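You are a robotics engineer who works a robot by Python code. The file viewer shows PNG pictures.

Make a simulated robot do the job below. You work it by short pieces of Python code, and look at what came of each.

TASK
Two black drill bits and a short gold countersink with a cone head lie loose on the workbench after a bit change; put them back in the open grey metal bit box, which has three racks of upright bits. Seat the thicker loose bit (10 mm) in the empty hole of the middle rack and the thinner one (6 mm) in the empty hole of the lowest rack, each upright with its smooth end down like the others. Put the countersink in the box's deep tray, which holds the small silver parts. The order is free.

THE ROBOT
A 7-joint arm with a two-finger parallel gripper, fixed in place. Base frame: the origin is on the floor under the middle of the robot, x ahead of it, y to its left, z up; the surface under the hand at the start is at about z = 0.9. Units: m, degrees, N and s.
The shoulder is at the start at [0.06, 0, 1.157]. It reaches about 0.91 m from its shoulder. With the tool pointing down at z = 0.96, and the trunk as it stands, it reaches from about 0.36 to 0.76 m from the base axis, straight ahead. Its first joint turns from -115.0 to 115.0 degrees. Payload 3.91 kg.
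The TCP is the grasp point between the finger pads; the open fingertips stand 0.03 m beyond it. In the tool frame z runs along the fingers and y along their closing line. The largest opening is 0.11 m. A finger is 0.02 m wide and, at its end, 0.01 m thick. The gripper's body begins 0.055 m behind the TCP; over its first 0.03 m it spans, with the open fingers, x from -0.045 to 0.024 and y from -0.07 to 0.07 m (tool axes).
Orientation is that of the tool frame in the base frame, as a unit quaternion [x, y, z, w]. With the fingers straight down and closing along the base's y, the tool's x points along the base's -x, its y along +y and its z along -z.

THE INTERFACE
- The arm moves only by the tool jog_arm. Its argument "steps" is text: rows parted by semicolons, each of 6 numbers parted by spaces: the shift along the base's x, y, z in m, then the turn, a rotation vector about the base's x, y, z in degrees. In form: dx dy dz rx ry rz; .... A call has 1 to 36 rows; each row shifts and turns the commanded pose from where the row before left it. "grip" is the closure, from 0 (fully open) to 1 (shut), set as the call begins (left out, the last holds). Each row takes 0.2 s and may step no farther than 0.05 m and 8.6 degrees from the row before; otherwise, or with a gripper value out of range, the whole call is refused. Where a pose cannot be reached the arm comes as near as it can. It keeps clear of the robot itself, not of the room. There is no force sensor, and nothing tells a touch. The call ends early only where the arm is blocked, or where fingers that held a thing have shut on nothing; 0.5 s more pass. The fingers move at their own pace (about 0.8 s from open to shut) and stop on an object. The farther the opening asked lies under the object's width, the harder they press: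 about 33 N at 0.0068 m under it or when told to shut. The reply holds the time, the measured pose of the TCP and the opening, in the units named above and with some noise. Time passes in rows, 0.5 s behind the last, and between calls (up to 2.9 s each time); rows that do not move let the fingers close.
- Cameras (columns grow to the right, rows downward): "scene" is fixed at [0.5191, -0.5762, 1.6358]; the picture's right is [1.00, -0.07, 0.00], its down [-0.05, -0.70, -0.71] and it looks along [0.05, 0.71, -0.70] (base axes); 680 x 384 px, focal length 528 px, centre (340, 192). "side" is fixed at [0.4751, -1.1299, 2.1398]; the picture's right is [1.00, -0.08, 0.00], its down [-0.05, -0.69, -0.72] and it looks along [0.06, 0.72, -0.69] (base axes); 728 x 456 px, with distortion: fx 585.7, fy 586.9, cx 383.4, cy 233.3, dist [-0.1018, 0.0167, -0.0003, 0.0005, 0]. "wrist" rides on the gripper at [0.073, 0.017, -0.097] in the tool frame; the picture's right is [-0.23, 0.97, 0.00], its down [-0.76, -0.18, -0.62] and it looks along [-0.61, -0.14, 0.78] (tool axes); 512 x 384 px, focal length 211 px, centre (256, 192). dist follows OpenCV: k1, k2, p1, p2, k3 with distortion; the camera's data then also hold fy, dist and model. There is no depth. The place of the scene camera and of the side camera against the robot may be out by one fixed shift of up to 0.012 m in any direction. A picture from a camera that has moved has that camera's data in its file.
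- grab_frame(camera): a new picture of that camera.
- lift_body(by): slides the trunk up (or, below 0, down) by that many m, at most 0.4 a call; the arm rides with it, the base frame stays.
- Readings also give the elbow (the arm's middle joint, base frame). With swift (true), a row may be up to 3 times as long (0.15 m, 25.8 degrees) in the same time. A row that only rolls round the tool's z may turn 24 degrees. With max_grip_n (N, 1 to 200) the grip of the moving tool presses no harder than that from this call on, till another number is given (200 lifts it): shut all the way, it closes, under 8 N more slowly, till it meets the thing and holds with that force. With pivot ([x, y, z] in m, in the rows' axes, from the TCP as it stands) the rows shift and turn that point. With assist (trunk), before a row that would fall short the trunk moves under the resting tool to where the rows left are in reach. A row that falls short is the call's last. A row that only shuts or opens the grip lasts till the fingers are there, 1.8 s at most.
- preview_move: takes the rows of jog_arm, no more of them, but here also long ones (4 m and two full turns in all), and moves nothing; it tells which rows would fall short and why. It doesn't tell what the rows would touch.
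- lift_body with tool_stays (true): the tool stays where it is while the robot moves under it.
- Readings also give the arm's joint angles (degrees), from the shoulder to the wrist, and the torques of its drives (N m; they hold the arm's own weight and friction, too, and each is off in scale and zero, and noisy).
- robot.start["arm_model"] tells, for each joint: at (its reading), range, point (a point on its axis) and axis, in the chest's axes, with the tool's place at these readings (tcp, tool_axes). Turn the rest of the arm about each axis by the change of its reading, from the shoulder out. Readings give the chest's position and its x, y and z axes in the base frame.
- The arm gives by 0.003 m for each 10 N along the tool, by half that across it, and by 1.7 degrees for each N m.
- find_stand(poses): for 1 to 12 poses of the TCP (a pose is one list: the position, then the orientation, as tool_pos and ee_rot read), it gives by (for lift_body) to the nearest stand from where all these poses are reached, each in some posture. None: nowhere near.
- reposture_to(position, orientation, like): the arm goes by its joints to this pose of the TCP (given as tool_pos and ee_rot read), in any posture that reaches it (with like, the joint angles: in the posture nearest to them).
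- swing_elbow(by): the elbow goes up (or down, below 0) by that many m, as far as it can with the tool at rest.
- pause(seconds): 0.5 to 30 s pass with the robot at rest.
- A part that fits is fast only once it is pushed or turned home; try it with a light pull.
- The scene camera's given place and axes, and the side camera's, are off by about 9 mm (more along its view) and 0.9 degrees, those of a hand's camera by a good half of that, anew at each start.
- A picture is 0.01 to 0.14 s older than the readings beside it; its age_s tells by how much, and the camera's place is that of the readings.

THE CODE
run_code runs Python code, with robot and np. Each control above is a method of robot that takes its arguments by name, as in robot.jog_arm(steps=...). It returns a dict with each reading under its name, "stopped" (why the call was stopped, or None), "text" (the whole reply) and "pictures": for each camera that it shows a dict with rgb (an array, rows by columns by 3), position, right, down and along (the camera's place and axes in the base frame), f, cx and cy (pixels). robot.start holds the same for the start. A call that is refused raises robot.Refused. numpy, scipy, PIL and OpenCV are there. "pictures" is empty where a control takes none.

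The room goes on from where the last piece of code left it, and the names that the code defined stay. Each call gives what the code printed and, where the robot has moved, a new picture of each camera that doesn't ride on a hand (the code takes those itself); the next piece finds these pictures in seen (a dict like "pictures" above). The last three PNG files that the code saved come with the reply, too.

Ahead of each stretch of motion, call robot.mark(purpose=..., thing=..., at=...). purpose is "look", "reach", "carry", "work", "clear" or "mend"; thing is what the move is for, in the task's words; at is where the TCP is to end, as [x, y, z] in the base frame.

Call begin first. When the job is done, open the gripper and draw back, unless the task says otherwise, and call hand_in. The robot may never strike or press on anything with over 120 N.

Request:
begin()

```text
The code runs in /workdir/runs/start0.
time_s: 0.0
tool_pos: [0.3935, 0.2152, 1.172]
ee_rot: [0.001, 1.0, 0.0, 0.0]
opening: 0.1101
joint angles: [-41.5, 12.6, -9.9, 113.1, 2.7, 54.5, 30.3]
joint torques: [-0.76, -12.65, -0.96, -5.15, -0.03, -0.11, 0.23]
elbow: [0.1553, 0.0742, 1.5264]
trunk travel left (down, up): [-0.742, 0.248]
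chest position: [0.0014, 0.0013, 1.1562]
chest axes: [[1.0, -0.0002, -0.0001], [0.0002, 1.0, -0.0001], [0.0001, 0.0001, 1.0]]
at 0 s; pictures: scene, side
```

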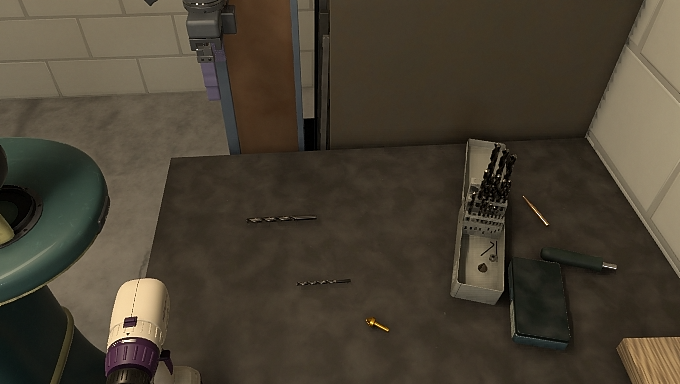

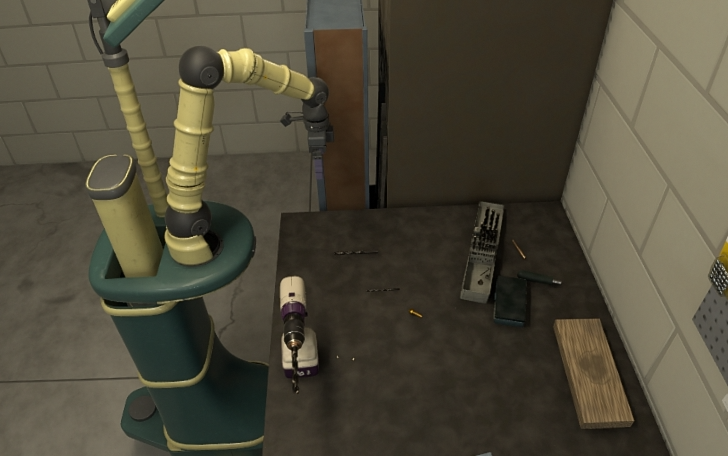

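```python
from PIL import Image
import cv2, json
print({k:v for k,v in robot.start.items() if k not in('pictures',)})
for k,p in robot.start['pictures'].items():
    print(k,{a:b for a,b in p.items() if a!='rgb'})
def crop(p,box,s,name):
    im=Image.fromarray(p['rgb'] if isinstance(p,dict) else p).crop(box)
    im=im.resize((im.width*s,im.height*s),Image.BICUBIC); im.save(name)
P=robot.start['pictures']
crop(P['scene'],(430,125,560,315),6,'a.png')
crop(P['scene'],(230,195,410,345),6,'b.png')
w=robot.grab_frame(camera='wrist')
print(w.keys())
W=w['pictures']['wrist']
print({a:b for a,b in W.items() if a!='rgb'})
crop(W,(0,0,512,384),2,'c.png')
```

```text
{'stopped': None, 'text': 'time_s: 0.0\ntool_pos: [0.3935, 0.2152, 1.172]\nee_rot: [0.001, 1.0, 0.0, 0.0]\nopening: 0.1101\njoint angles: [-41.5, 12.6, -9.9, 113.1, 2.7, 54.5, 30.3]\njoint torques: [-0.76, -12.65, -0.96, -5.15, -0.03, -0.11, 0.23]\nelbow: [0.1553, 0.0742, 1.5264]\ntrunk travel left (down, up): [-0.742, 0.248]\nchest position: [0.0014, 0.0013, 1.1562]\nchest axes: [[1.0, -0.0002, -0.0001], [0.0002, 1.0, -0.0001], [0.0001, 0.0001, 1.0]]', 'time_s': 0.0, 'tool_pos': [0.3935, 0.2152, 1.172], 'ee_rot': [0.001, 1.0, 0.0, 0.0], 'opening': 0.1101, 'joint angles': [-41.5, 12.6, -9.9, 113.1, 2.7, 54.5, 30.3], 'joint torques': [-0.76, -12.65, -0.96, -5.15, -0.03, -0.11, 0.23], 'elbow': [0.1553, 0.0742, 1.5264], 'trunk travel left (down, up)': [-0.742, 0.248], 'chest position': [0.0014, 0.0013, 1.1562], 'chest axes': [[1.0, -0.0002, -0.0001], [0.0002, 1.0, -0.0001], [0.0001, 0.0001, 1.0]], 'arm_model': {'at': [-41.49, 12.64, -9.9, 113.13, 2.66, 54.45, 30.3], 'range': [[-112.0, 112.0], [-18.0, 155.0], [-147.0, 147.0], [2.0, 147.0], [-164.0, 164.0], [-115.0, 115.0], [-172.0, 172.0]], 'point': [[0.0598, -0.0001, -0.0998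], [0.0598, -0.0001, 0.0002], [0.0789, 0.0168, 0.114], [0.1547, 0.0753, 0.3712], [0.2427, 0.1286, 0.3438], [0.3915, 0.2156, 0.2206], [0.3915, 0.2156, 0.1506]], 'axis': [[0.0001, 0.0001, -1.0], [-0.6625, 0.7491, 0.0], [0.1637, 0.1449, 0.9758], [-0.527, 0.849, -0.0376], [0.7026, 0.4103, -0.5814], [-0.5043, 0.8635, 0.0001], [0.0, 0.0001, -1.0]], 'slides': [False, False, False, False, False, False, False], 'tcp': [0.3915, 0.2156, 0.0156], 'tool_axes': [[-1.0, 0.0003, 0.0], [0.0003, 1.0, 0.0001], [0.0, 0.0001, -1.0]]}}
scene {'position': array([ 0.5191, -0.5762,  1.6358]), 'right': array([ 0.9972, -0.0748,  0.    ]), 'down': array([-0.0527, -0.7024, -0.7098]), 'along': array([ 0.0531,  0.7078, -0.7044]), 'f': 527.5, 'cx': 340.0, 'cy': 192.0, 'age_s': 0.093}
wrist {'position': array([0.3189, 0.2333, 1.2702]), 'right': array([ 2.285e-01,  9.735e-01, -4.000e-04]), 'down': array([ 0.7615, -0.1784,  0.6231]), 'along': array([ 0.6065, -0.1426, -0.7821]), 'f': 210.6, 'cx': 256.0, 'cy': 192.0, 'age_s': 0.028}
side {'position': array([ 0.4751, -1.1299,  2.1398]), 'right': array([ 0.9968, -0.0795,  0.    ]), 'down': array([-0.0549, -0.6884, -0.7232]), 'along': array([ 0.0575,  0.7209, -0.6906]), 'f': 585.7, 'cx': 383.4, 'cy': 233.3, 'fy': 586.9, 'dist': array([-0.1018,  0.0167, -0.0003,  0.0005,  0.    ]), 'model': 'radial', 'age_s': 0.085}
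dict_keys(['stopped', 'text', 'taken', 'pictures'])
{'position': array([0.3189, 0.2333, 1.2702]), 'right': array([ 2.285e-01,  9.735e-01, -4.000e-04]), 'down': array([ 0.7615, -0.1784,  0.6231]), 'along': array([ 0.6065, -0.1426, -0.7821]), 'f': 210.6, 'cx': 256.0, 'cy': 192.0, 'age_s': 0.028}
at 0 s; pictures: a.png, b.png, c.png
```

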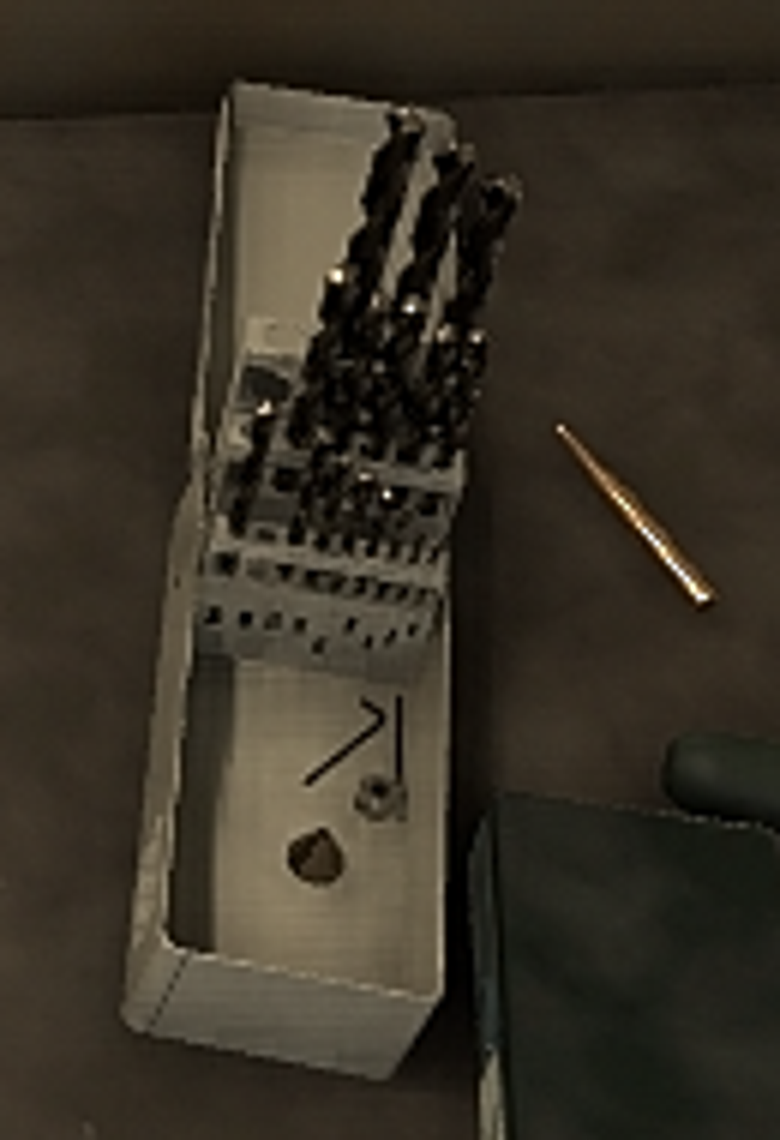

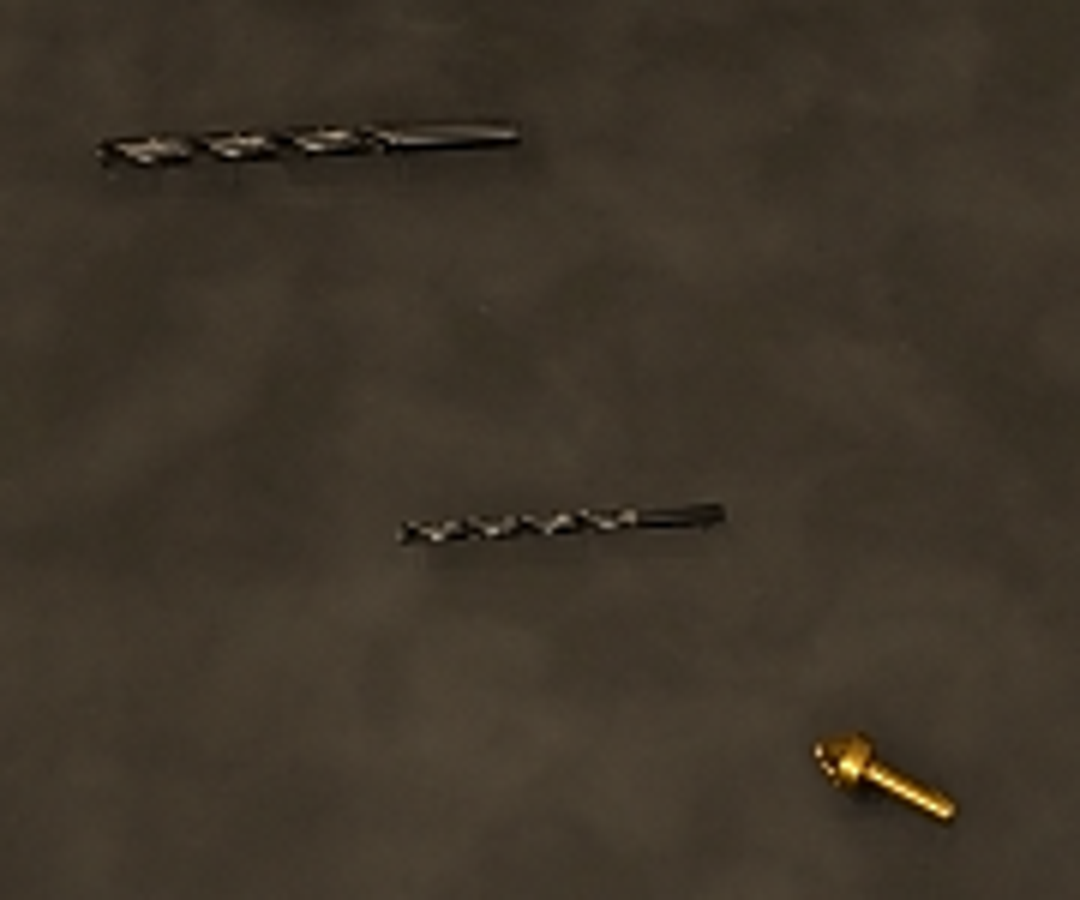

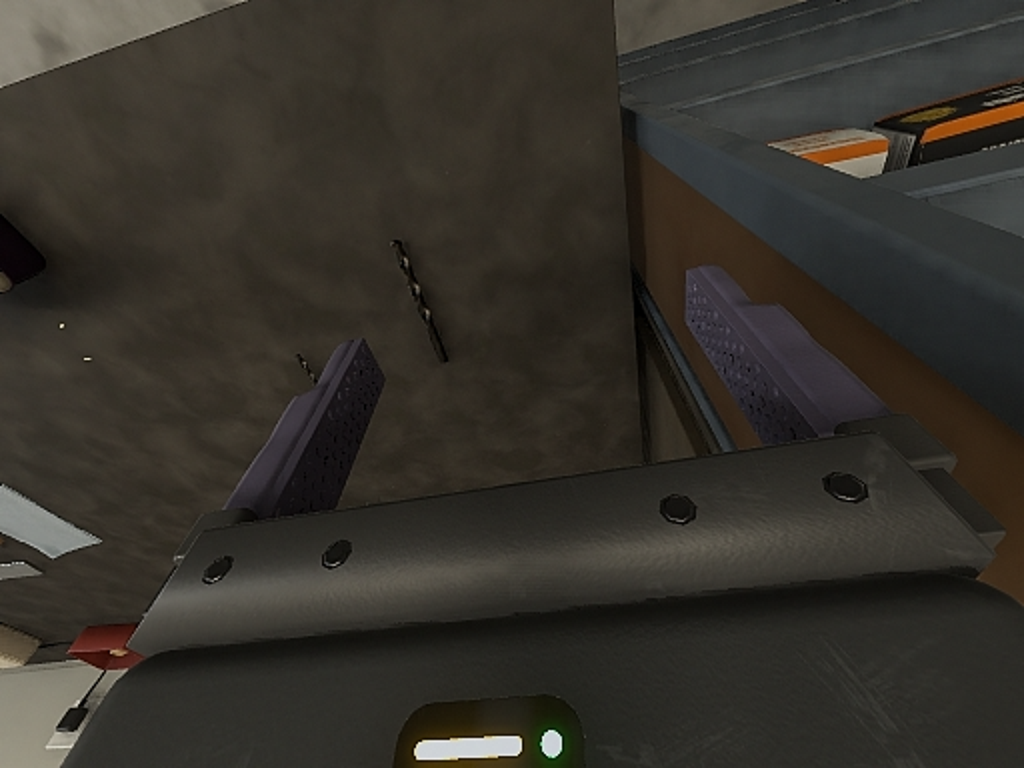

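```python
def avg(cam,n=8):
    fr=[robot.grab_frame(camera=cam)['pictures'][cam] for i in range(n)]
    p=dict(fr[-1]); p['rgbf']=np.mean([f['rgb'].astype(float) for f in fr],0); p['rgb']=p['rgbf'].round().astype(np.uint8)
    for k in('position','right','down','along'): p[k]=np.mean([f[k] for f in fr],0)
    return p
def ray(p,u,v):
    if 'dist' in p:
        K=np.array([[p['f'],0,p['cx']],[0,p['fy'],p['cy']],[0,0,1]])
        x,y=cv2.undistortPoints(np.array([[[u,v]]],float),K,np.array(p['dist']))[0,0]
    else: x,y=(u-p['cx'])/p['f'],(v-p['cy'])/p['f']
    d=p['along']+x*p['right']+y*p['down']; return np.array(p['position']),d/np.linalg.norm(d)
def onz(p,u,v,z):
    o,d=ray(p,u,v); return o+d*(z-o[2])/d[2]
def proj(p,X):
    X=np.atleast_2d(X)-p['position']; x=X@p['right']/(X@p['along']); y=X@p['down']/(X@p['along'])
    if 'dist' in p:
        k1,k2,p1,p2,k3=p['dist']; r2=x*x+y*y; s=1+k1*r2+k2*r2*r2
        x,y=x*s+2*p1*x*y+p2*(r2+2*x*x),y*s+p1*(r2+2*y*y)+2*p2*x*y
    return np.c_[p['cx']+p['f']*x,p['cy']+p.get('fy',p['f'])*y]
def tri(rs):
    A=np.zeros((3,3));b=np.zeros(3)
    for o,d in rs:
        M=np.eye(3)-np.outer(d,d);A+=M;b+=M@o
    X=np.linalg.solve(A,b); return X,[np.linalg.norm(np.cross(X-o,d)) for o,d in rs]
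from PIL import ImageDraw
def show(p,box,s,name,gain=1.0,gam=1.0,grid=10,pts=None):
    a=p['rgbf'] if 'rgbf' in p else p['rgb'].astype(float)
    a=np.clip((a/255*gain),0,1)**gam*255
    im=Image.fromarray(a.astype(np.uint8)).crop(box)
    im=im.resize((im.width*s,im.height*s),Image.LANCZOS)
    d=ImageDraw.Draw(im)
    if grid:
        for x in range(-(-box[0]//grid)*grid,box[2],grid):
            X=(x-box[0]+.5)*s; d.line([X,0,X,6],fill='yellow'); d.text((X-8,7),str(x),fill='yellow')
        for y in range(-(-box[1]//grid)*grid,box[3],grid):
            Y=(y-box[1]+.5)*s; d.line([0,Y,6,Y],fill='yellow'); d.text((8,Y-5),str(y),fill='yellow')
    if pts is not None:
        for u,v in pts:
            X,Y=(u-box[0]+.5)*s,(v-box[1]+.5)*s; d.ellipse([X-2,Y-2,X+2,Y+2],outline='red')
    im.save(name)
S0=avg('scene',12); D0=avg('side',12); W0=avg('wrist',8)
show(S0,(450,130,530,250),10,'a.png',1.6,0.7)
show(D0,(450,195,520,310),10,'b.png',1.6,0.7)
show(D0,(320,235,440,330),9,'c.png',1.6,0.7)
np.set_printoptions(precision=4,suppress=True)
for n,uv in dict(b10tip=(246.5,220.5),b10end=(316.5,217),b6tip=(296.5,284),b6end=(350.5,280.5),cs_head=(366,320),cs_end=(388.5,330),boxc=(451,296),boxc2=(494,304),corner=(171,158)).items(): print(n,onz(S0,*uv,0.903))
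print(onz(W0,197.5,120,0.905),onz(W0,222,180,0.905))
```

```text
b10tip [0.3943 0.0978 0.903 ]
b10end [0.5252 0.0968 0.903 ]
b6tip [ 0.4852 -0.0529  0.903 ]
b6end [ 0.5761 -0.0525  0.903 ]
cs_head [ 0.5939 -0.1301  0.903 ]
cs_end [ 0.6269 -0.1504  0.903 ]
boxc [ 0.7383 -0.0958  0.903 ]
boxc2 [ 0.8045 -0.1162  0.903 ]
corner [0.2265 0.2883 0.903 ]
[0.4227 0.1041 0.905 ] [0.554  0.1039 0.905 ]
at 0 s; pictures: a.png, b.png, c.png
```

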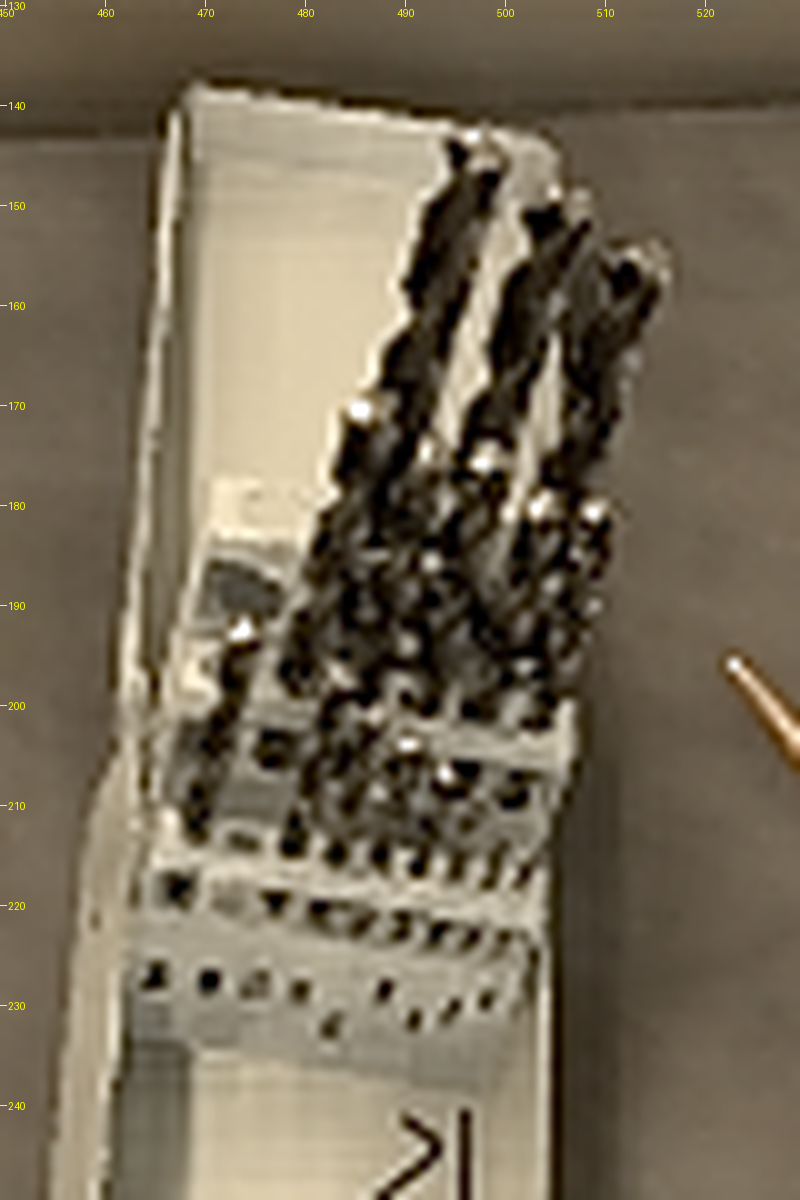

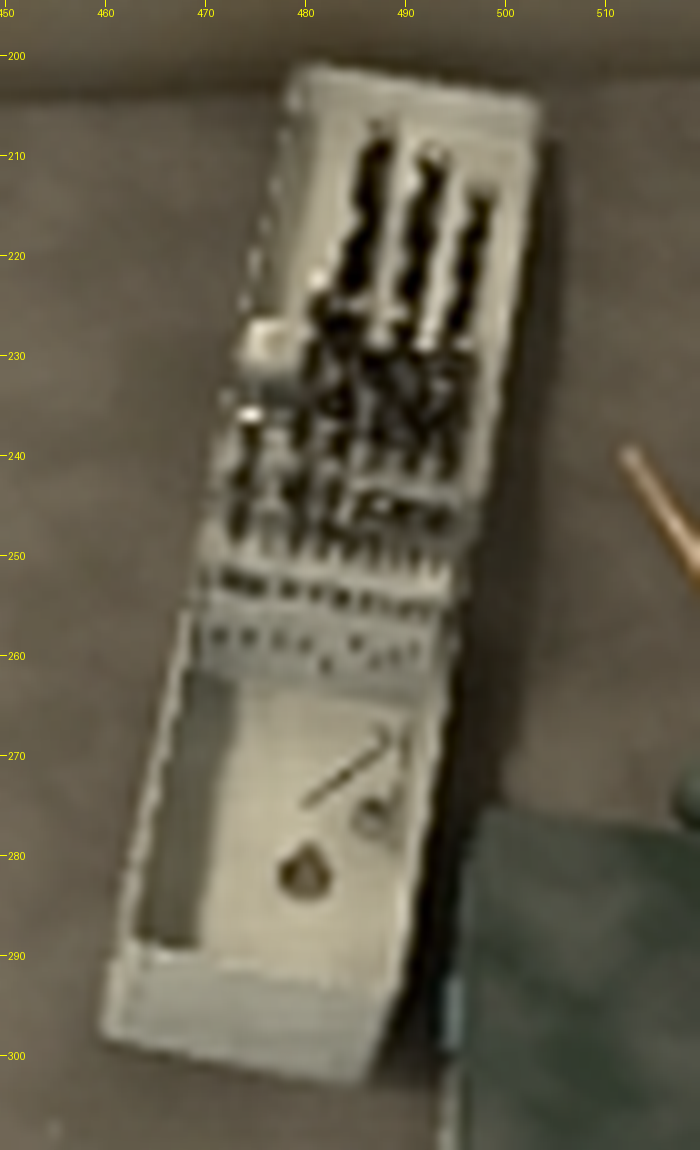

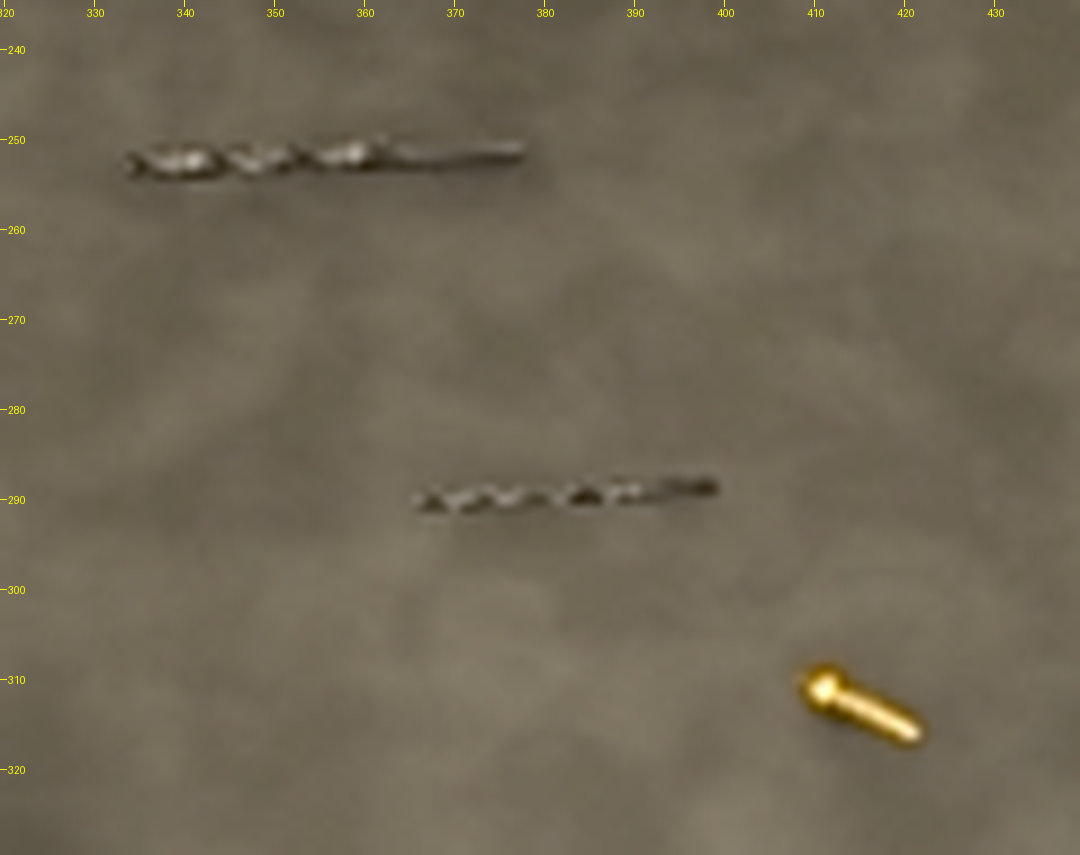

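```python
fr=[robot.grab_frame(camera='wrist') for i in range(6)]
print(fr[0]['text'], fr[0]['taken'])
for f in fr:
    p=f['pictures']['wrist']; print(p['position'],p['along'],p['right'])
for n,uv in dict(b10tip=(333.5,253),b10end=(377.7,251.3),b6tip=(365.5,290.5),b6end=(399.3,288.7),cs_head=(408.5,310),cs_end=(421.5,316.3),boxc=(459.5,298),corner=(281,213)).items(): print(n,onz(D0,*uv,0.903))
show(W0,(100,150,220,270),8,'a.png',1.6,0.7)
show(W0,(330,115,450,235),8,'b.png',1.6,0.7)
show(S0,(170,0,260,110),9,'c.png',1.6,0.7,pts=proj(S0,np.array([[0.3935+dx,0.2152+dy,1.142] for dx in(-.01,.01) for dy in (-.065,-.055,.055,.065)])))
```

```text
taken 
[0.3189 0.2333 1.2702] [ 0.6065 -0.1426 -0.7821] [ 0.2285  0.9735 -0.0004]
[0.3189 0.2333 1.2702] [ 0.6065 -0.1426 -0.7821] [ 0.2285  0.9735 -0.0004]
[0.3189 0.2333 1.2702] [ 0.6065 -0.1426 -0.7821] [ 0.2285  0.9735 -0.0004]
[0.3189 0.2333 1.2702] [ 0.6065 -0.1426 -0.7821] [ 0.2285  0.9735 -0.0004]
[0.3189 0.2333 1.2702] [ 0.6065 -0.1426 -0.7821] [ 0.2285  0.9735 -0.0004]
[0.3189 0.2333 1.2702] [ 0.6065 -0.1426 -0.7821] [ 0.2285  0.9735 -0.0004]
b10tip [0.4243 0.089  0.903 ]
b10end [0.5551 0.0857 0.903 ]
b6tip [ 0.5103 -0.0637  0.903 ]
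b6end [ 0.6045 -0.0646  0.903 ]
cs_head [ 0.6217 -0.1419  0.903 ]
cs_end [ 0.654 -0.166  0.903]
boxc [ 0.7661 -0.1116  0.903 ]
corner [0.2605 0.2802 0.903 ]
at 0 s; pictures: a.png, b.png, c.png
```

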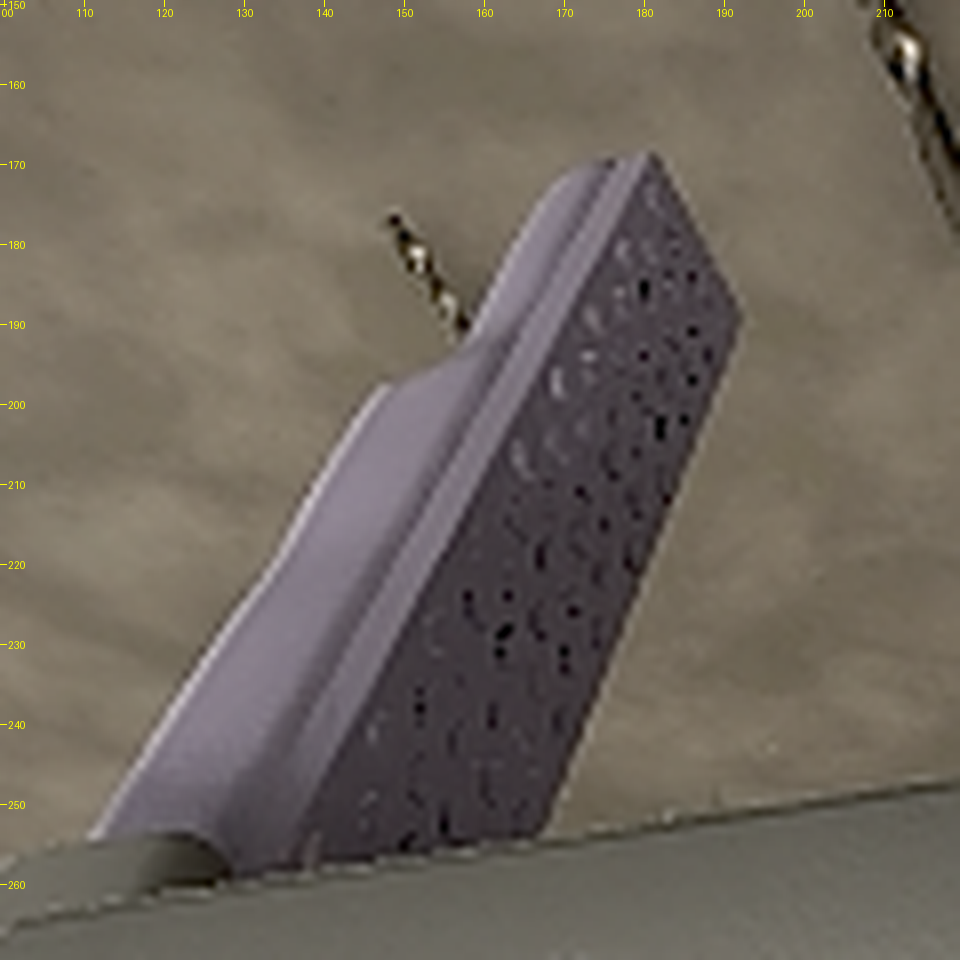

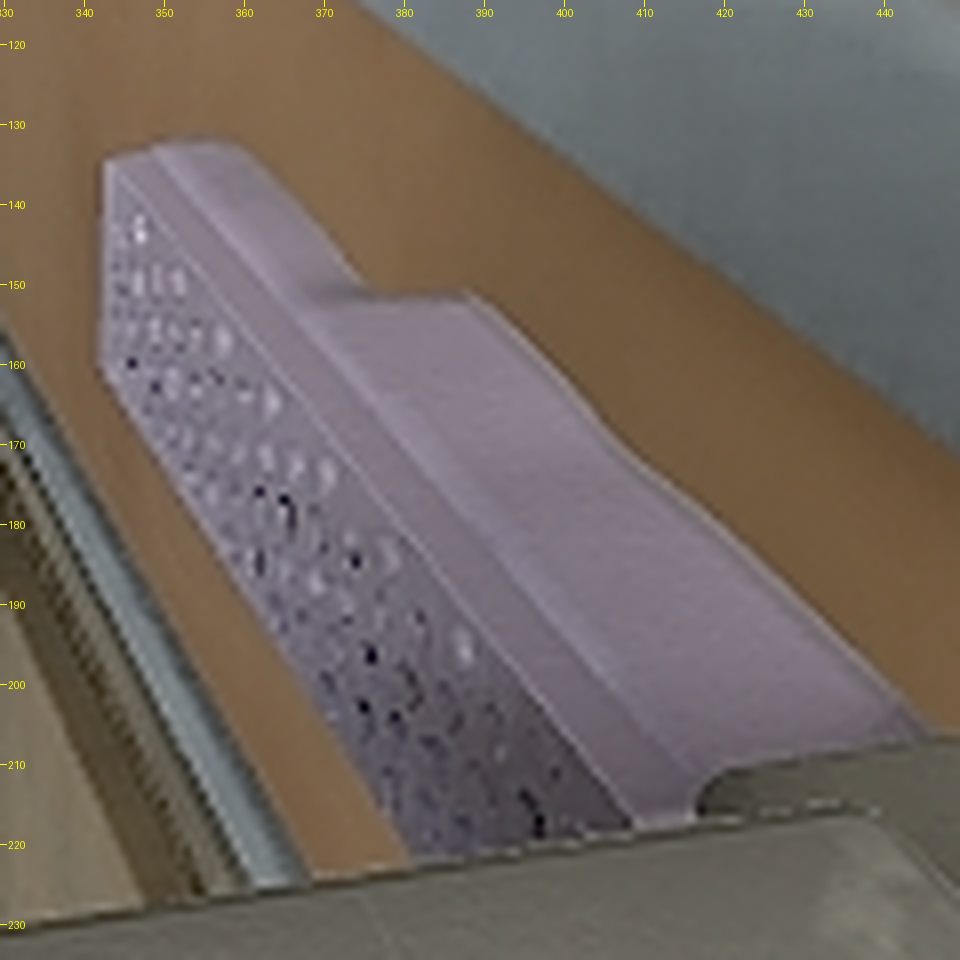

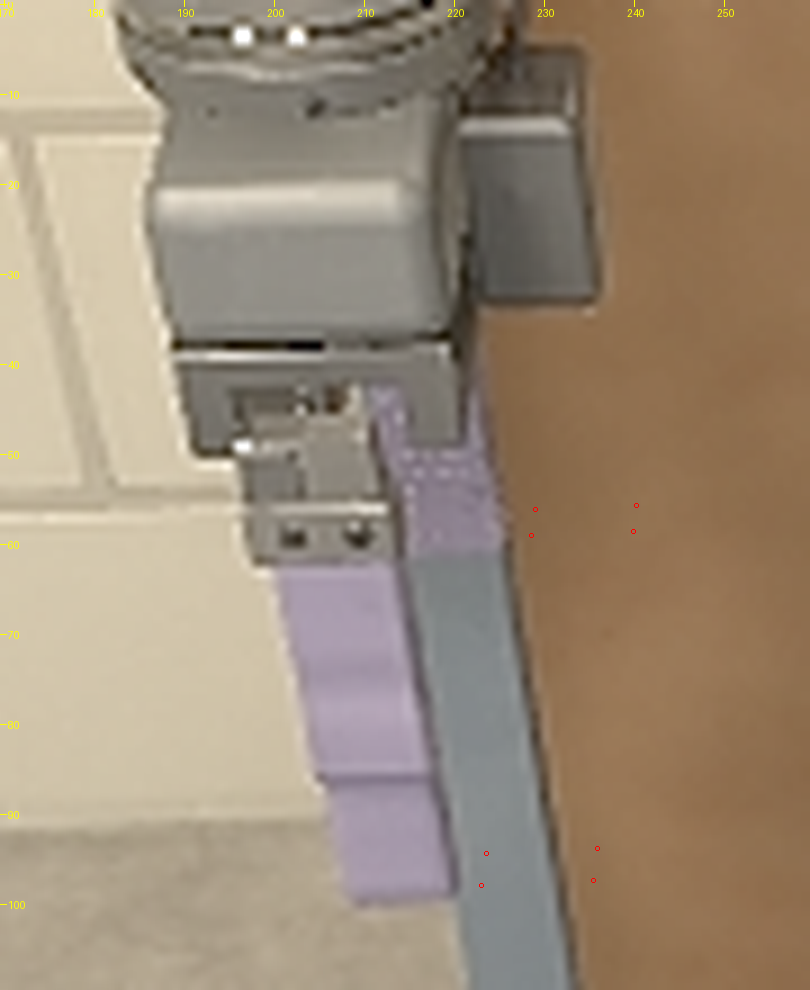

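```python
from scipy.spatial.transform import Rotation as Rot, Slerp
from scipy.optimize import least_squares
AM=robot.start['arm_model']
R0=Rot.from_matrix(np.array(AM['tool_axes']).T).as_matrix(); T0=np.array([0.3918,0.2156,1.1726])
def camR(p): return Rot.from_matrix(np.c_[p['right'],p['down'],p['along']]).as_matrix()
Rc_nom=R0.T@camR(W0); tc_nom=np.array([0.073,0.017,-0.097])
print(Rc_nom.T, R0.T@(W0['position']-T0))
def pj(Rc,tc,X,f=210.6):
    Y=(np.atleast_2d(X)-tc)@Rc; return np.c_[255.5+f*Y[:,0]/Y[:,2],191.5+f*Y[:,1]/Y[:,2]]
FC=np.array([[.01,-.055,.03],[-.01,-.055,.03],[.01,.055,.03],[-.01,.055,.03]])
FU=np.array([[181.2,168.3],[192.3,188.8],[342.5,134.3],[342.0,160.2]])
FE=np.array([[135.5,257.5],[166.8,254],[408.8,217.5],[381,222]])
print(pj(Rc_nom,tc_nom,FC)-FU)
def fres(x):
    Rc=Rc_nom@Rot.from_rotvec(x[:3]).as_matrix(); tc=tc_nom+x[3:6]
    a=pj(Rc,tc,FC); b=pj(Rc,tc,FC-[0,0,.06]); d=(b-a)/np.linalg.norm(b-a,axis=1)[:,None]
    e=(FE-a); return np.r_[(a-FU).ravel(), d[:,0]*e[:,1]-d[:,1]*e[:,0]]
r=least_squares(lambda x:np.r_[fres(x)/0.4,x[:3]/0.006,x[3:]/0.003],np.zeros(6)); print(np.degrees(r.x[:3]),r.x[3:],fres(r.x))
HE0=r.x.copy()
q0=np.array(AM['at']); AX=np.array(AM['axis']); AX/=np.linalg.norm(AX,axis=1)[:,None]; PT=np.array(AM['point']); RG=np.array(AM['range'])
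def fk(q,cz=1.157,full=False):
    R=np.eye(3);t=np.zeros(3);pts=[]
    for i in range(7):
        pts.append(R@PT[i]+t+[0,0,cz])
        Ri=Rot.from_rotvec(AX[i]*np.radians(q[i]-q0[i])).as_matrix()
        t=R@(PT[i]-Ri@PT[i])+t; R=R@Ri
    o=(R@np.array(AM['tcp'])+t+[0,0,cz],R@R0)
    return o+(np.array(pts),) if full else o
def ik(p,R,qi,cz=1.157,w=1e-5):
    def f(q):
        a,b=fk(q,cz); return np.r_[a-p,0.3*Rot.from_matrix(b@R.T).as_rotvec(),w*(q-qi)]
    r=least_squares(f,np.clip(qi,RG[:,0]+.1,RG[:,1]-.1),bounds=(RG[:,0],RG[:,1])); return r.x,np.linalg.norm(r.fun[:6])
RD=np.diag([-1.,1,-1])
def ori(head,lean,roll=0):
    # fingers lean by `lean` from straight down toward heading `head`; roll about tool z
    return Rot.from_euler('z',head,degrees=True).as_matrix()@Rot.from_euler('y',-lean,degrees=True).as_matrix()@RD@Rot.from_euler('z',roll,degrees=True).as_matrix()
for n,p,R,q7 in [('cs',[.64,-.14,.93],ori(-32,0),0),('tray',[.81,-.04,.96],ori(-15,30),0),('tray90',[.81,-.04,.96],ori(-15,30,90),90),
  ('pick6+',[.51,-.05,.93],ori(0,45,180),165),('pick6-',[.51,-.05,.93],ori(0,45,180),-165),
  ('pick10+',[.43,.1,.93],ori(0,45,180),165),('pick10-',[.43,.1,.93],ori(0,45,180),-165),
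  ('ins',[.82,.03,1.04],ori(25,45),0),('ins',[.82,.03,1.04],ori(45,45),0),('ins',[.82,.03,1.04],ori(60,45),0)]:
    q,e=ik(np.array(p),R,np.array([0,40,0,90,0,30,q7])); print(n,q.round(0),round(e,4))
```

```text
[[-0.2282  0.9736  0.0005]
 [-0.7616 -0.1782 -0.6231]
 [-0.6066 -0.1425  0.7821]] [ 0.0729  0.0177 -0.0976]
[[-5.0106 -2.9162]
 [-4.0861 -1.3795]
 [-5.0187 -3.2511]
 [-4.7513 -1.8317]]
[-0.0676  0.1314 -0.012 ] [ 0.0023 -0.0032  0.0009] [-0.2871 -0.7095  0.2433  0.631   0.079  -0.5987 -0.1431  0.5267 -0.7738
  1.3056  0.0945 -0.4199]
cs [10. 58. -6. 77.  7. 45. 14.] 0.0
tray [ -3.  67. -10.  57.   2.  27.  15.] 0.0
tray90 [ -3.  67. -10.  57.   2.  27. 105.] 0.0
pick6+ [ 15.  48.   7. 140.  -5. -52. 172.] 0.0
pick6- [   1.   49.  -10.  140.  -13.  -54. -172.] 0.0
pick10+ [ -8.  51.  18. 147.  27. -65. 172.] 0.0195
pick10- [ -68.   68.  -50.  147.  -12.  -55. -114.] 0.0194
ins [ 17.  62.  30.  66.  -6.  17. -31.] 0.0
ins [ 20.  69.  38.  52.   3.  37. -60.] 0.0
ins [ 15.  76.  33.  31.  12.  59. -76.] 0.0
at 0 s; pictures: none, as the robot has not moved
```

```python
CP=T0.copy(); CR=R0.copy(); LOG=[]; VIEWS=[dict(W=W0,S=S0,D=D0,cp=CP.copy(),cr=CR.copy(),r=robot.start)]
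def rows_to(wps,vmax=0.04,wmax=7.5,nmin=2,start=None,ease=True):
    P=[CP if start is None else start[0]]+[np.array(w[0],float) for w in wps]; Rs=[CR if start is None else start[1]]+[w[1] for w in wps]
    c=[max(np.linalg.norm(P[i+1]-P[i])/vmax,np.degrees(Rot.from_matrix(Rs[i+1]@Rs[i].T).magnitude())/wmax,1e-6) for i in range(len(wps))]
    s=np.r_[0,np.cumsum(c)]; n=max(nmin,int(np.ceil(s[-1]+(1 if ease else 0))))
    w=np.ones(n)
    if ease and n>2: w[0]=w[-1]=.5
    u=np.r_[0,np.cumsum(w)]/w.sum()*s[-1]; u[-1]=s[-1]
    pp=np.c_[[np.interp(u,s,np.array(P)[:,k]) for k in range(3)]].T; rr=Slerp(s,Rot.from_matrix(np.array(Rs)))(u)
    rows=[np.r_[pp[i+1]-pp[i],np.degrees((rr[i+1]*rr[i].inv()).as_rotvec())] for i in range(n)]
    return rows
def txt(rows): return '; '.join(' '.join('%.5f'%x for x in r) for r in rows)
def run(rows,**kw):
    global CP,CR
    r=robot.jog_arm(steps=txt(rows),**kw)
    for a in rows: CP=CP+a[:3]; CR=Rot.from_rotvec(np.radians(a[3:])).as_matrix()@CR
    LOG.append((CP.copy(),CR.copy(),r))
    print('stopped',r['stopped'],'t',r['time_s'],'cmd',CP,'err mm',(np.array(r['tool_pos'])-CP)*1e3,'rot err',np.degrees((Rot.from_quat(r['ee_rot'])*Rot.from_matrix(CR).inv()).as_rotvec()),'open',r['opening'],'\n q',r['joint angles'],'tau',r['joint torques'],'chest',r['chest position'])
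    return r
def go(wps,vmax=0.04,wmax=7.5,nmin=2,**kw): return run(rows_to(wps,vmax,wmax,nmin),**kw)
def view(n=6):
    v=dict(W=avg('wrist',n),S=avg('scene',n),D=avg('side',3),cp=CP.copy(),cr=CR.copy(),r=LOG[-1][2]); VIEWS.append(v)
    Rt=camR(v['W'])@Rc_nom.T
    print('view',len(VIEWS)-1,'cam-implied tcp err mm',(v['W']['position']-Rt@tc_nom-CP)*1e3,np.degrees(Rot.from_matrix(Rt@CR.T).as_rotvec()))
    return v
robot.mark(purpose='reach',thing='countersink',at=[0.645,-0.14,0.932])
r=go([([0.485,0.06,1.08],ori(-14,0))],grip=0.62)
v=view(); show(v['W'],(0,0,512,300),2,'a.png',1.4,0.75,grid=50)
```

```text
stopped None t 2.0 cmd [0.485 0.06  1.08 ] err mm [ 1.6 -1.3  1. ] rot err [ 0.2692  0.3131 -0.0085] open 0.0418 
 q [-19.5, 25.3, -15.2, 113.9, 10.0, 42.2, 12.2] tau [-1.79, -16.49, -1.56, -3.56, -0.07, -0.15, 0.28] chest [0.0013, 0.0013, 1.1562]
view 1 cam-implied tcp err mm [ 1.7428 -1.3975  1.8164] [0.236  0.2101 0.1356]
at 2 s; pictures: scene, side, a.png
```

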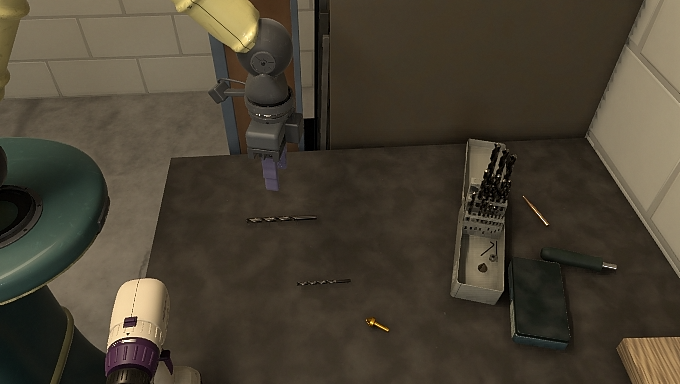

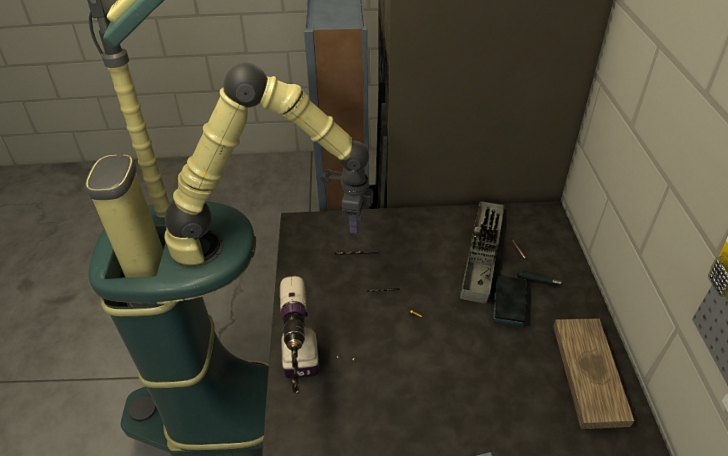

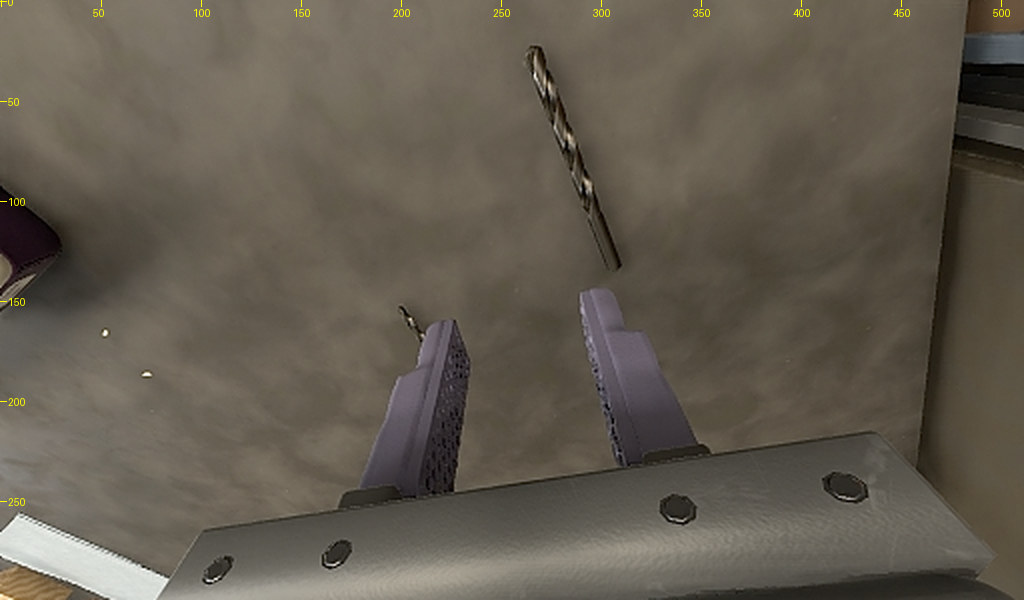

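```python
r=go([([0.57,-0.055,1.02],ori(-25,0))])
v=view(); show(v['W'],(0,0,512,300),2,'a.png',1.4,0.75,grid=50)
r=go([([0.638,-0.135,0.972],ori(-33,0))])
v=view(); show(v['W'],(0,0,512,300),2,'b.png',1.4,0.75,grid=50)
```

```text
stopped None t 3.4 cmd [ 0.57  -0.055  1.02 ] err mm [-2.   0.8 -0.5] rot err [-0.0248 -0.1118  0.1785] open 0.0418 
 q [-4.4, 40.5, -15.5, 98.7, 15.0, 42.7, 6.2] tau [-0.7, -19.39, -1.31, -3.7, 0.02, -0.15, 0.22] chest [0.0013, 0.0011, 1.1562]
view 2 cam-implied tcp err mm [-1.6174 -0.7403 -0.4504] [ 0.2025 -0.2056  0.073 ]
stopped None t 4.6 cmd [ 0.638 -0.135  0.972] err mm [ 0.1  0.  -0.1] rot err [ 0.0773 -0.1424 -0.1023] open 0.0418 
 q [4.2, 54.8, -16.0, 78.0, 17.4, 49.6, 7.9] tau [-0.95, -22.68, -2.33, -4.48, 0.0, -0.16, 0.16] chest [0.0013, 0.0012, 1.1562]
view 3 cam-implied tcp err mm [-1.2037 -0.4039 -0.2948] [ 0.144  -0.1545  0.0751]
at 5 s; pictures: scene, side, a.png, b.png
```

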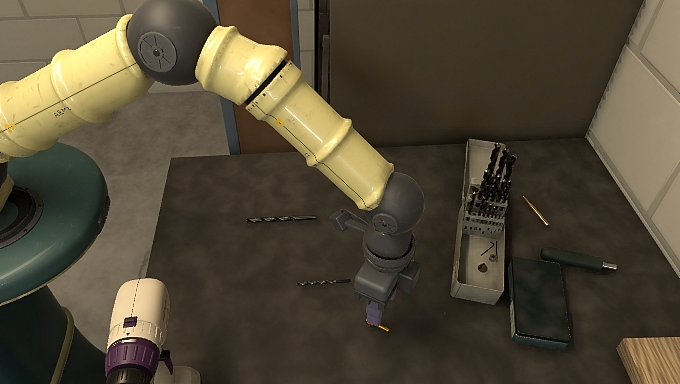

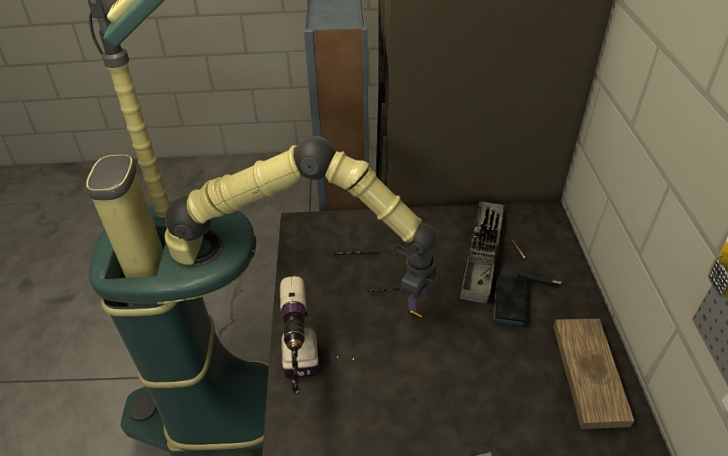

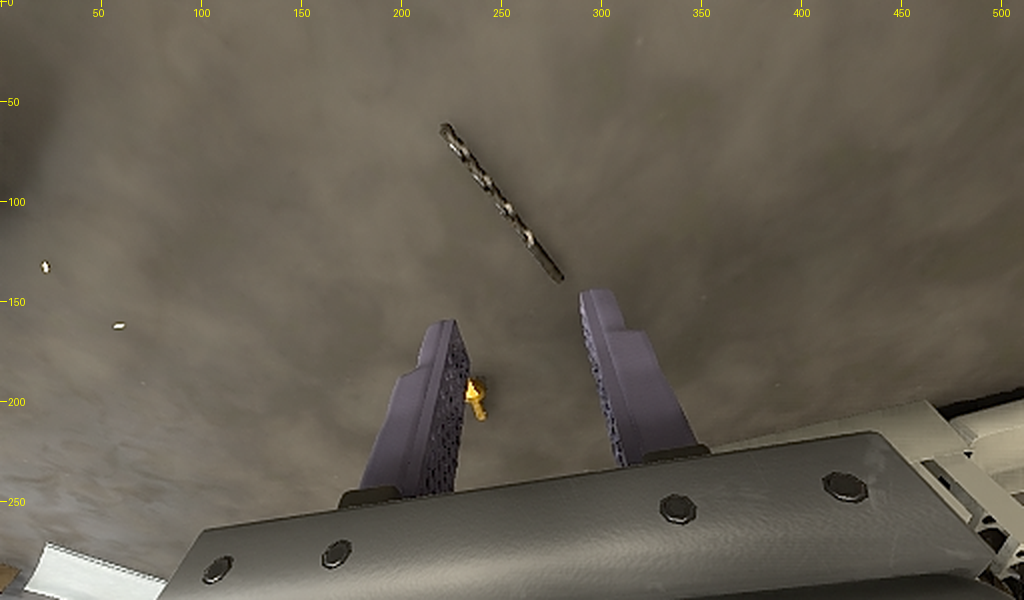

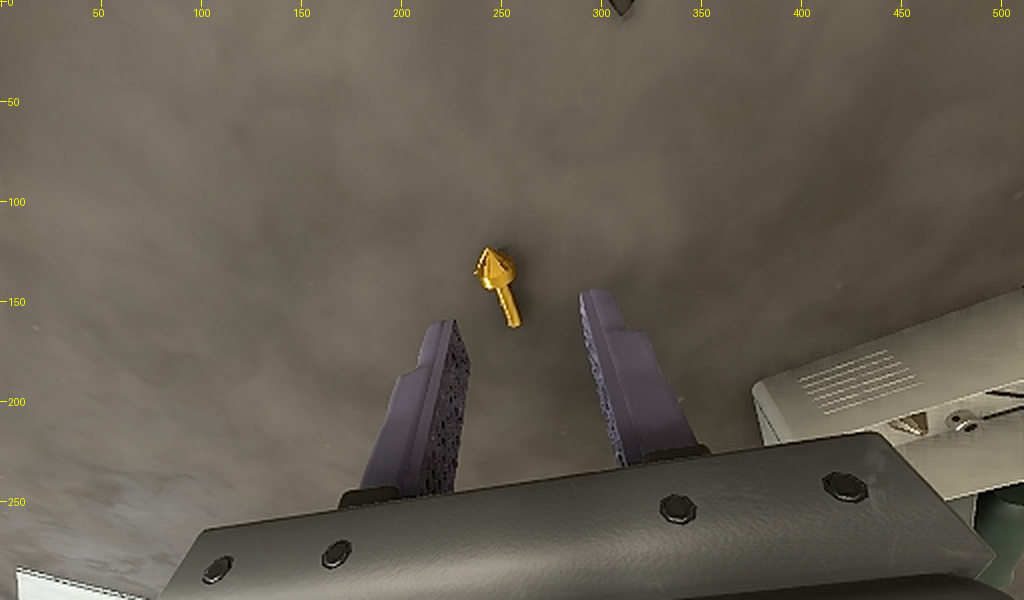

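```python
from scipy import ndimage as ndi
def tool_meas(v):
    Rt=camR(v['W'])@Rc_nom.T; pt=v['W']['position']-Rt@tc_nom
    p=(pt+np.array(v['r']['tool_pos'])+0.7*v['cp'])/2.7
    R=Rot.from_matrix([Rt,Rot.from_quat(v['r']['ee_rot']).as_matrix(),v['cr']]).mean(weights=[1,1,.7]).as_matrix()
    return p,R
def mkcam(p,R,he,W=None):
    Rc=R@Rc_nom@Rot.from_rotvec(he[:3]).as_matrix(); c=dict(position=p+R@(tc_nom+he[3:6]),right=Rc[:,0],down=Rc[:,1],along=Rc[:,2],f=210.6,cx=255.5,cy=191.5)
    if W is not None: c['rgbf']=W['rgbf']; c['rgb']=W['rgb']
    return c
HE=HE0.copy(); ZT=0.9
for v in VIEWS: v['p'],v['R']=tool_meas(v)
def wc(i): v=VIEWS[i]; return mkcam(v['p'],v['R'],HE,v['W'])
def tmask(W):
    a=ndi.gaussian_filter(W['rgbf'],(1,1,0)); g=a.mean(2); vv,uu=np.mgrid[:384,:512]
    m=(vv<262-(uu-100)*0.146)&(a[...,2]<a[...,1]*1.02)&(g<115)
    hp=np.abs(g-ndi.gaussian_filter(g,3)); m&=hp<5
    return ndi.binary_erosion(m,iterations=4)
def rect(c,z,x0=.3,x1=.9,y0=-.35,y1=.27,res=.001):
    xs=np.arange(x0,x1,res);ys=np.arange(y0,y1,res);X,Y=np.meshgrid(xs,ys);Pn=np.c_[X.ravel(),Y.ravel(),np.full(X.size,z)]
    uv=proj(c,Pn); uv[(Pn-c['position'])@c['along']<0.02]=-10; uv=uv.astype(np.float32)
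    mu,mv=uv[:,0].reshape(X.shape),uv[:,1].reshape(X.shape)
    g=cv2.remap(np.log(c['rgbf'].mean(2)+3).astype(np.float32),mu,mv,cv2.INTER_LINEAR); m=cv2.remap(tmask(c).astype(np.float32),mu,mv,cv2.INTER_LINEAR)>.99
    m&=~(X>0.75+ (Y+.1)*0.2)
    f=lambda s: ndi.gaussian_filter(g*m,s)/(ndi.gaussian_filter(m*1.,s)+1e-6)
    return ((f(1.5)-f(9))*m).astype(np.float32),m,xs,ys
def tmatch(i,j,h=22,sr=8):
    ci,cj=wc(i),wc(j); A,ma,xs,ys=rect(ci,ZT); B,mb,_,_=rect(cj,ZT); out=[]
    for y in range(h+sr,len(ys)-h-sr,22):
        for x in range(h+sr,len(xs)-h-sr,22):
            if ma[y-h:y+h+1,x-h:x+h+1].mean()<.995 or mb[y-h-3:y+h+4,x-h-3:x+h+4].mean()<.995: continue
            C=cv2.matchTemplate(B[y-h-sr:y+h+sr+1,x-h-sr:x+h+sr+1],A[y-h:y+h+1,x-h:x+h+1],cv2.TM_CCOEFF_NORMED)
            a,b=np.unravel_index(C.argmax(),C.shape)
            if C.max()<.8 or a in(0,2*sr) or b in(0,2*sr): continue
            da=(C[a-1,b]-C[a+1,b])/2/(C[a-1,b]-2*C[a,b]+C[a+1,b]); db=(C[a,b-1]-C[a,b+1])/2/(C[a,b-1]-2*C[a,b]+C[a,b+1])
            out.append(np.r_[proj(ci,[xs[x],ys[y],ZT])[0],proj(cj,[xs[x]+(b+db-sr)*.001,ys[y]+(a+da-sr)*.001,ZT])[0]])
    return np.array(out)
TM={}
for i in range(4):
    for j in range(i+1,4):
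        m=tmatch(i,j); print(i,j,len(m))
        if len(m): TM[i,j]=m
ims=[np.clip(128+rect(wc(i),ZT)[0]*1500,0,255)[::-1] for i in range(4)]
Image.fromarray(np.vstack([np.hstack(ims[:2]),np.hstack(ims[2:])]).astype(np.uint8)).save('a.png')
show(VIEWS[3]['W'],(200,110,330,250),8,'b.png',1.6,0.7)
```

```text
0 1 171
0 2 70
0 3 7
1 2 63
1 3 18
2 3 22
at 5 s; pictures: a.png, b.png
```

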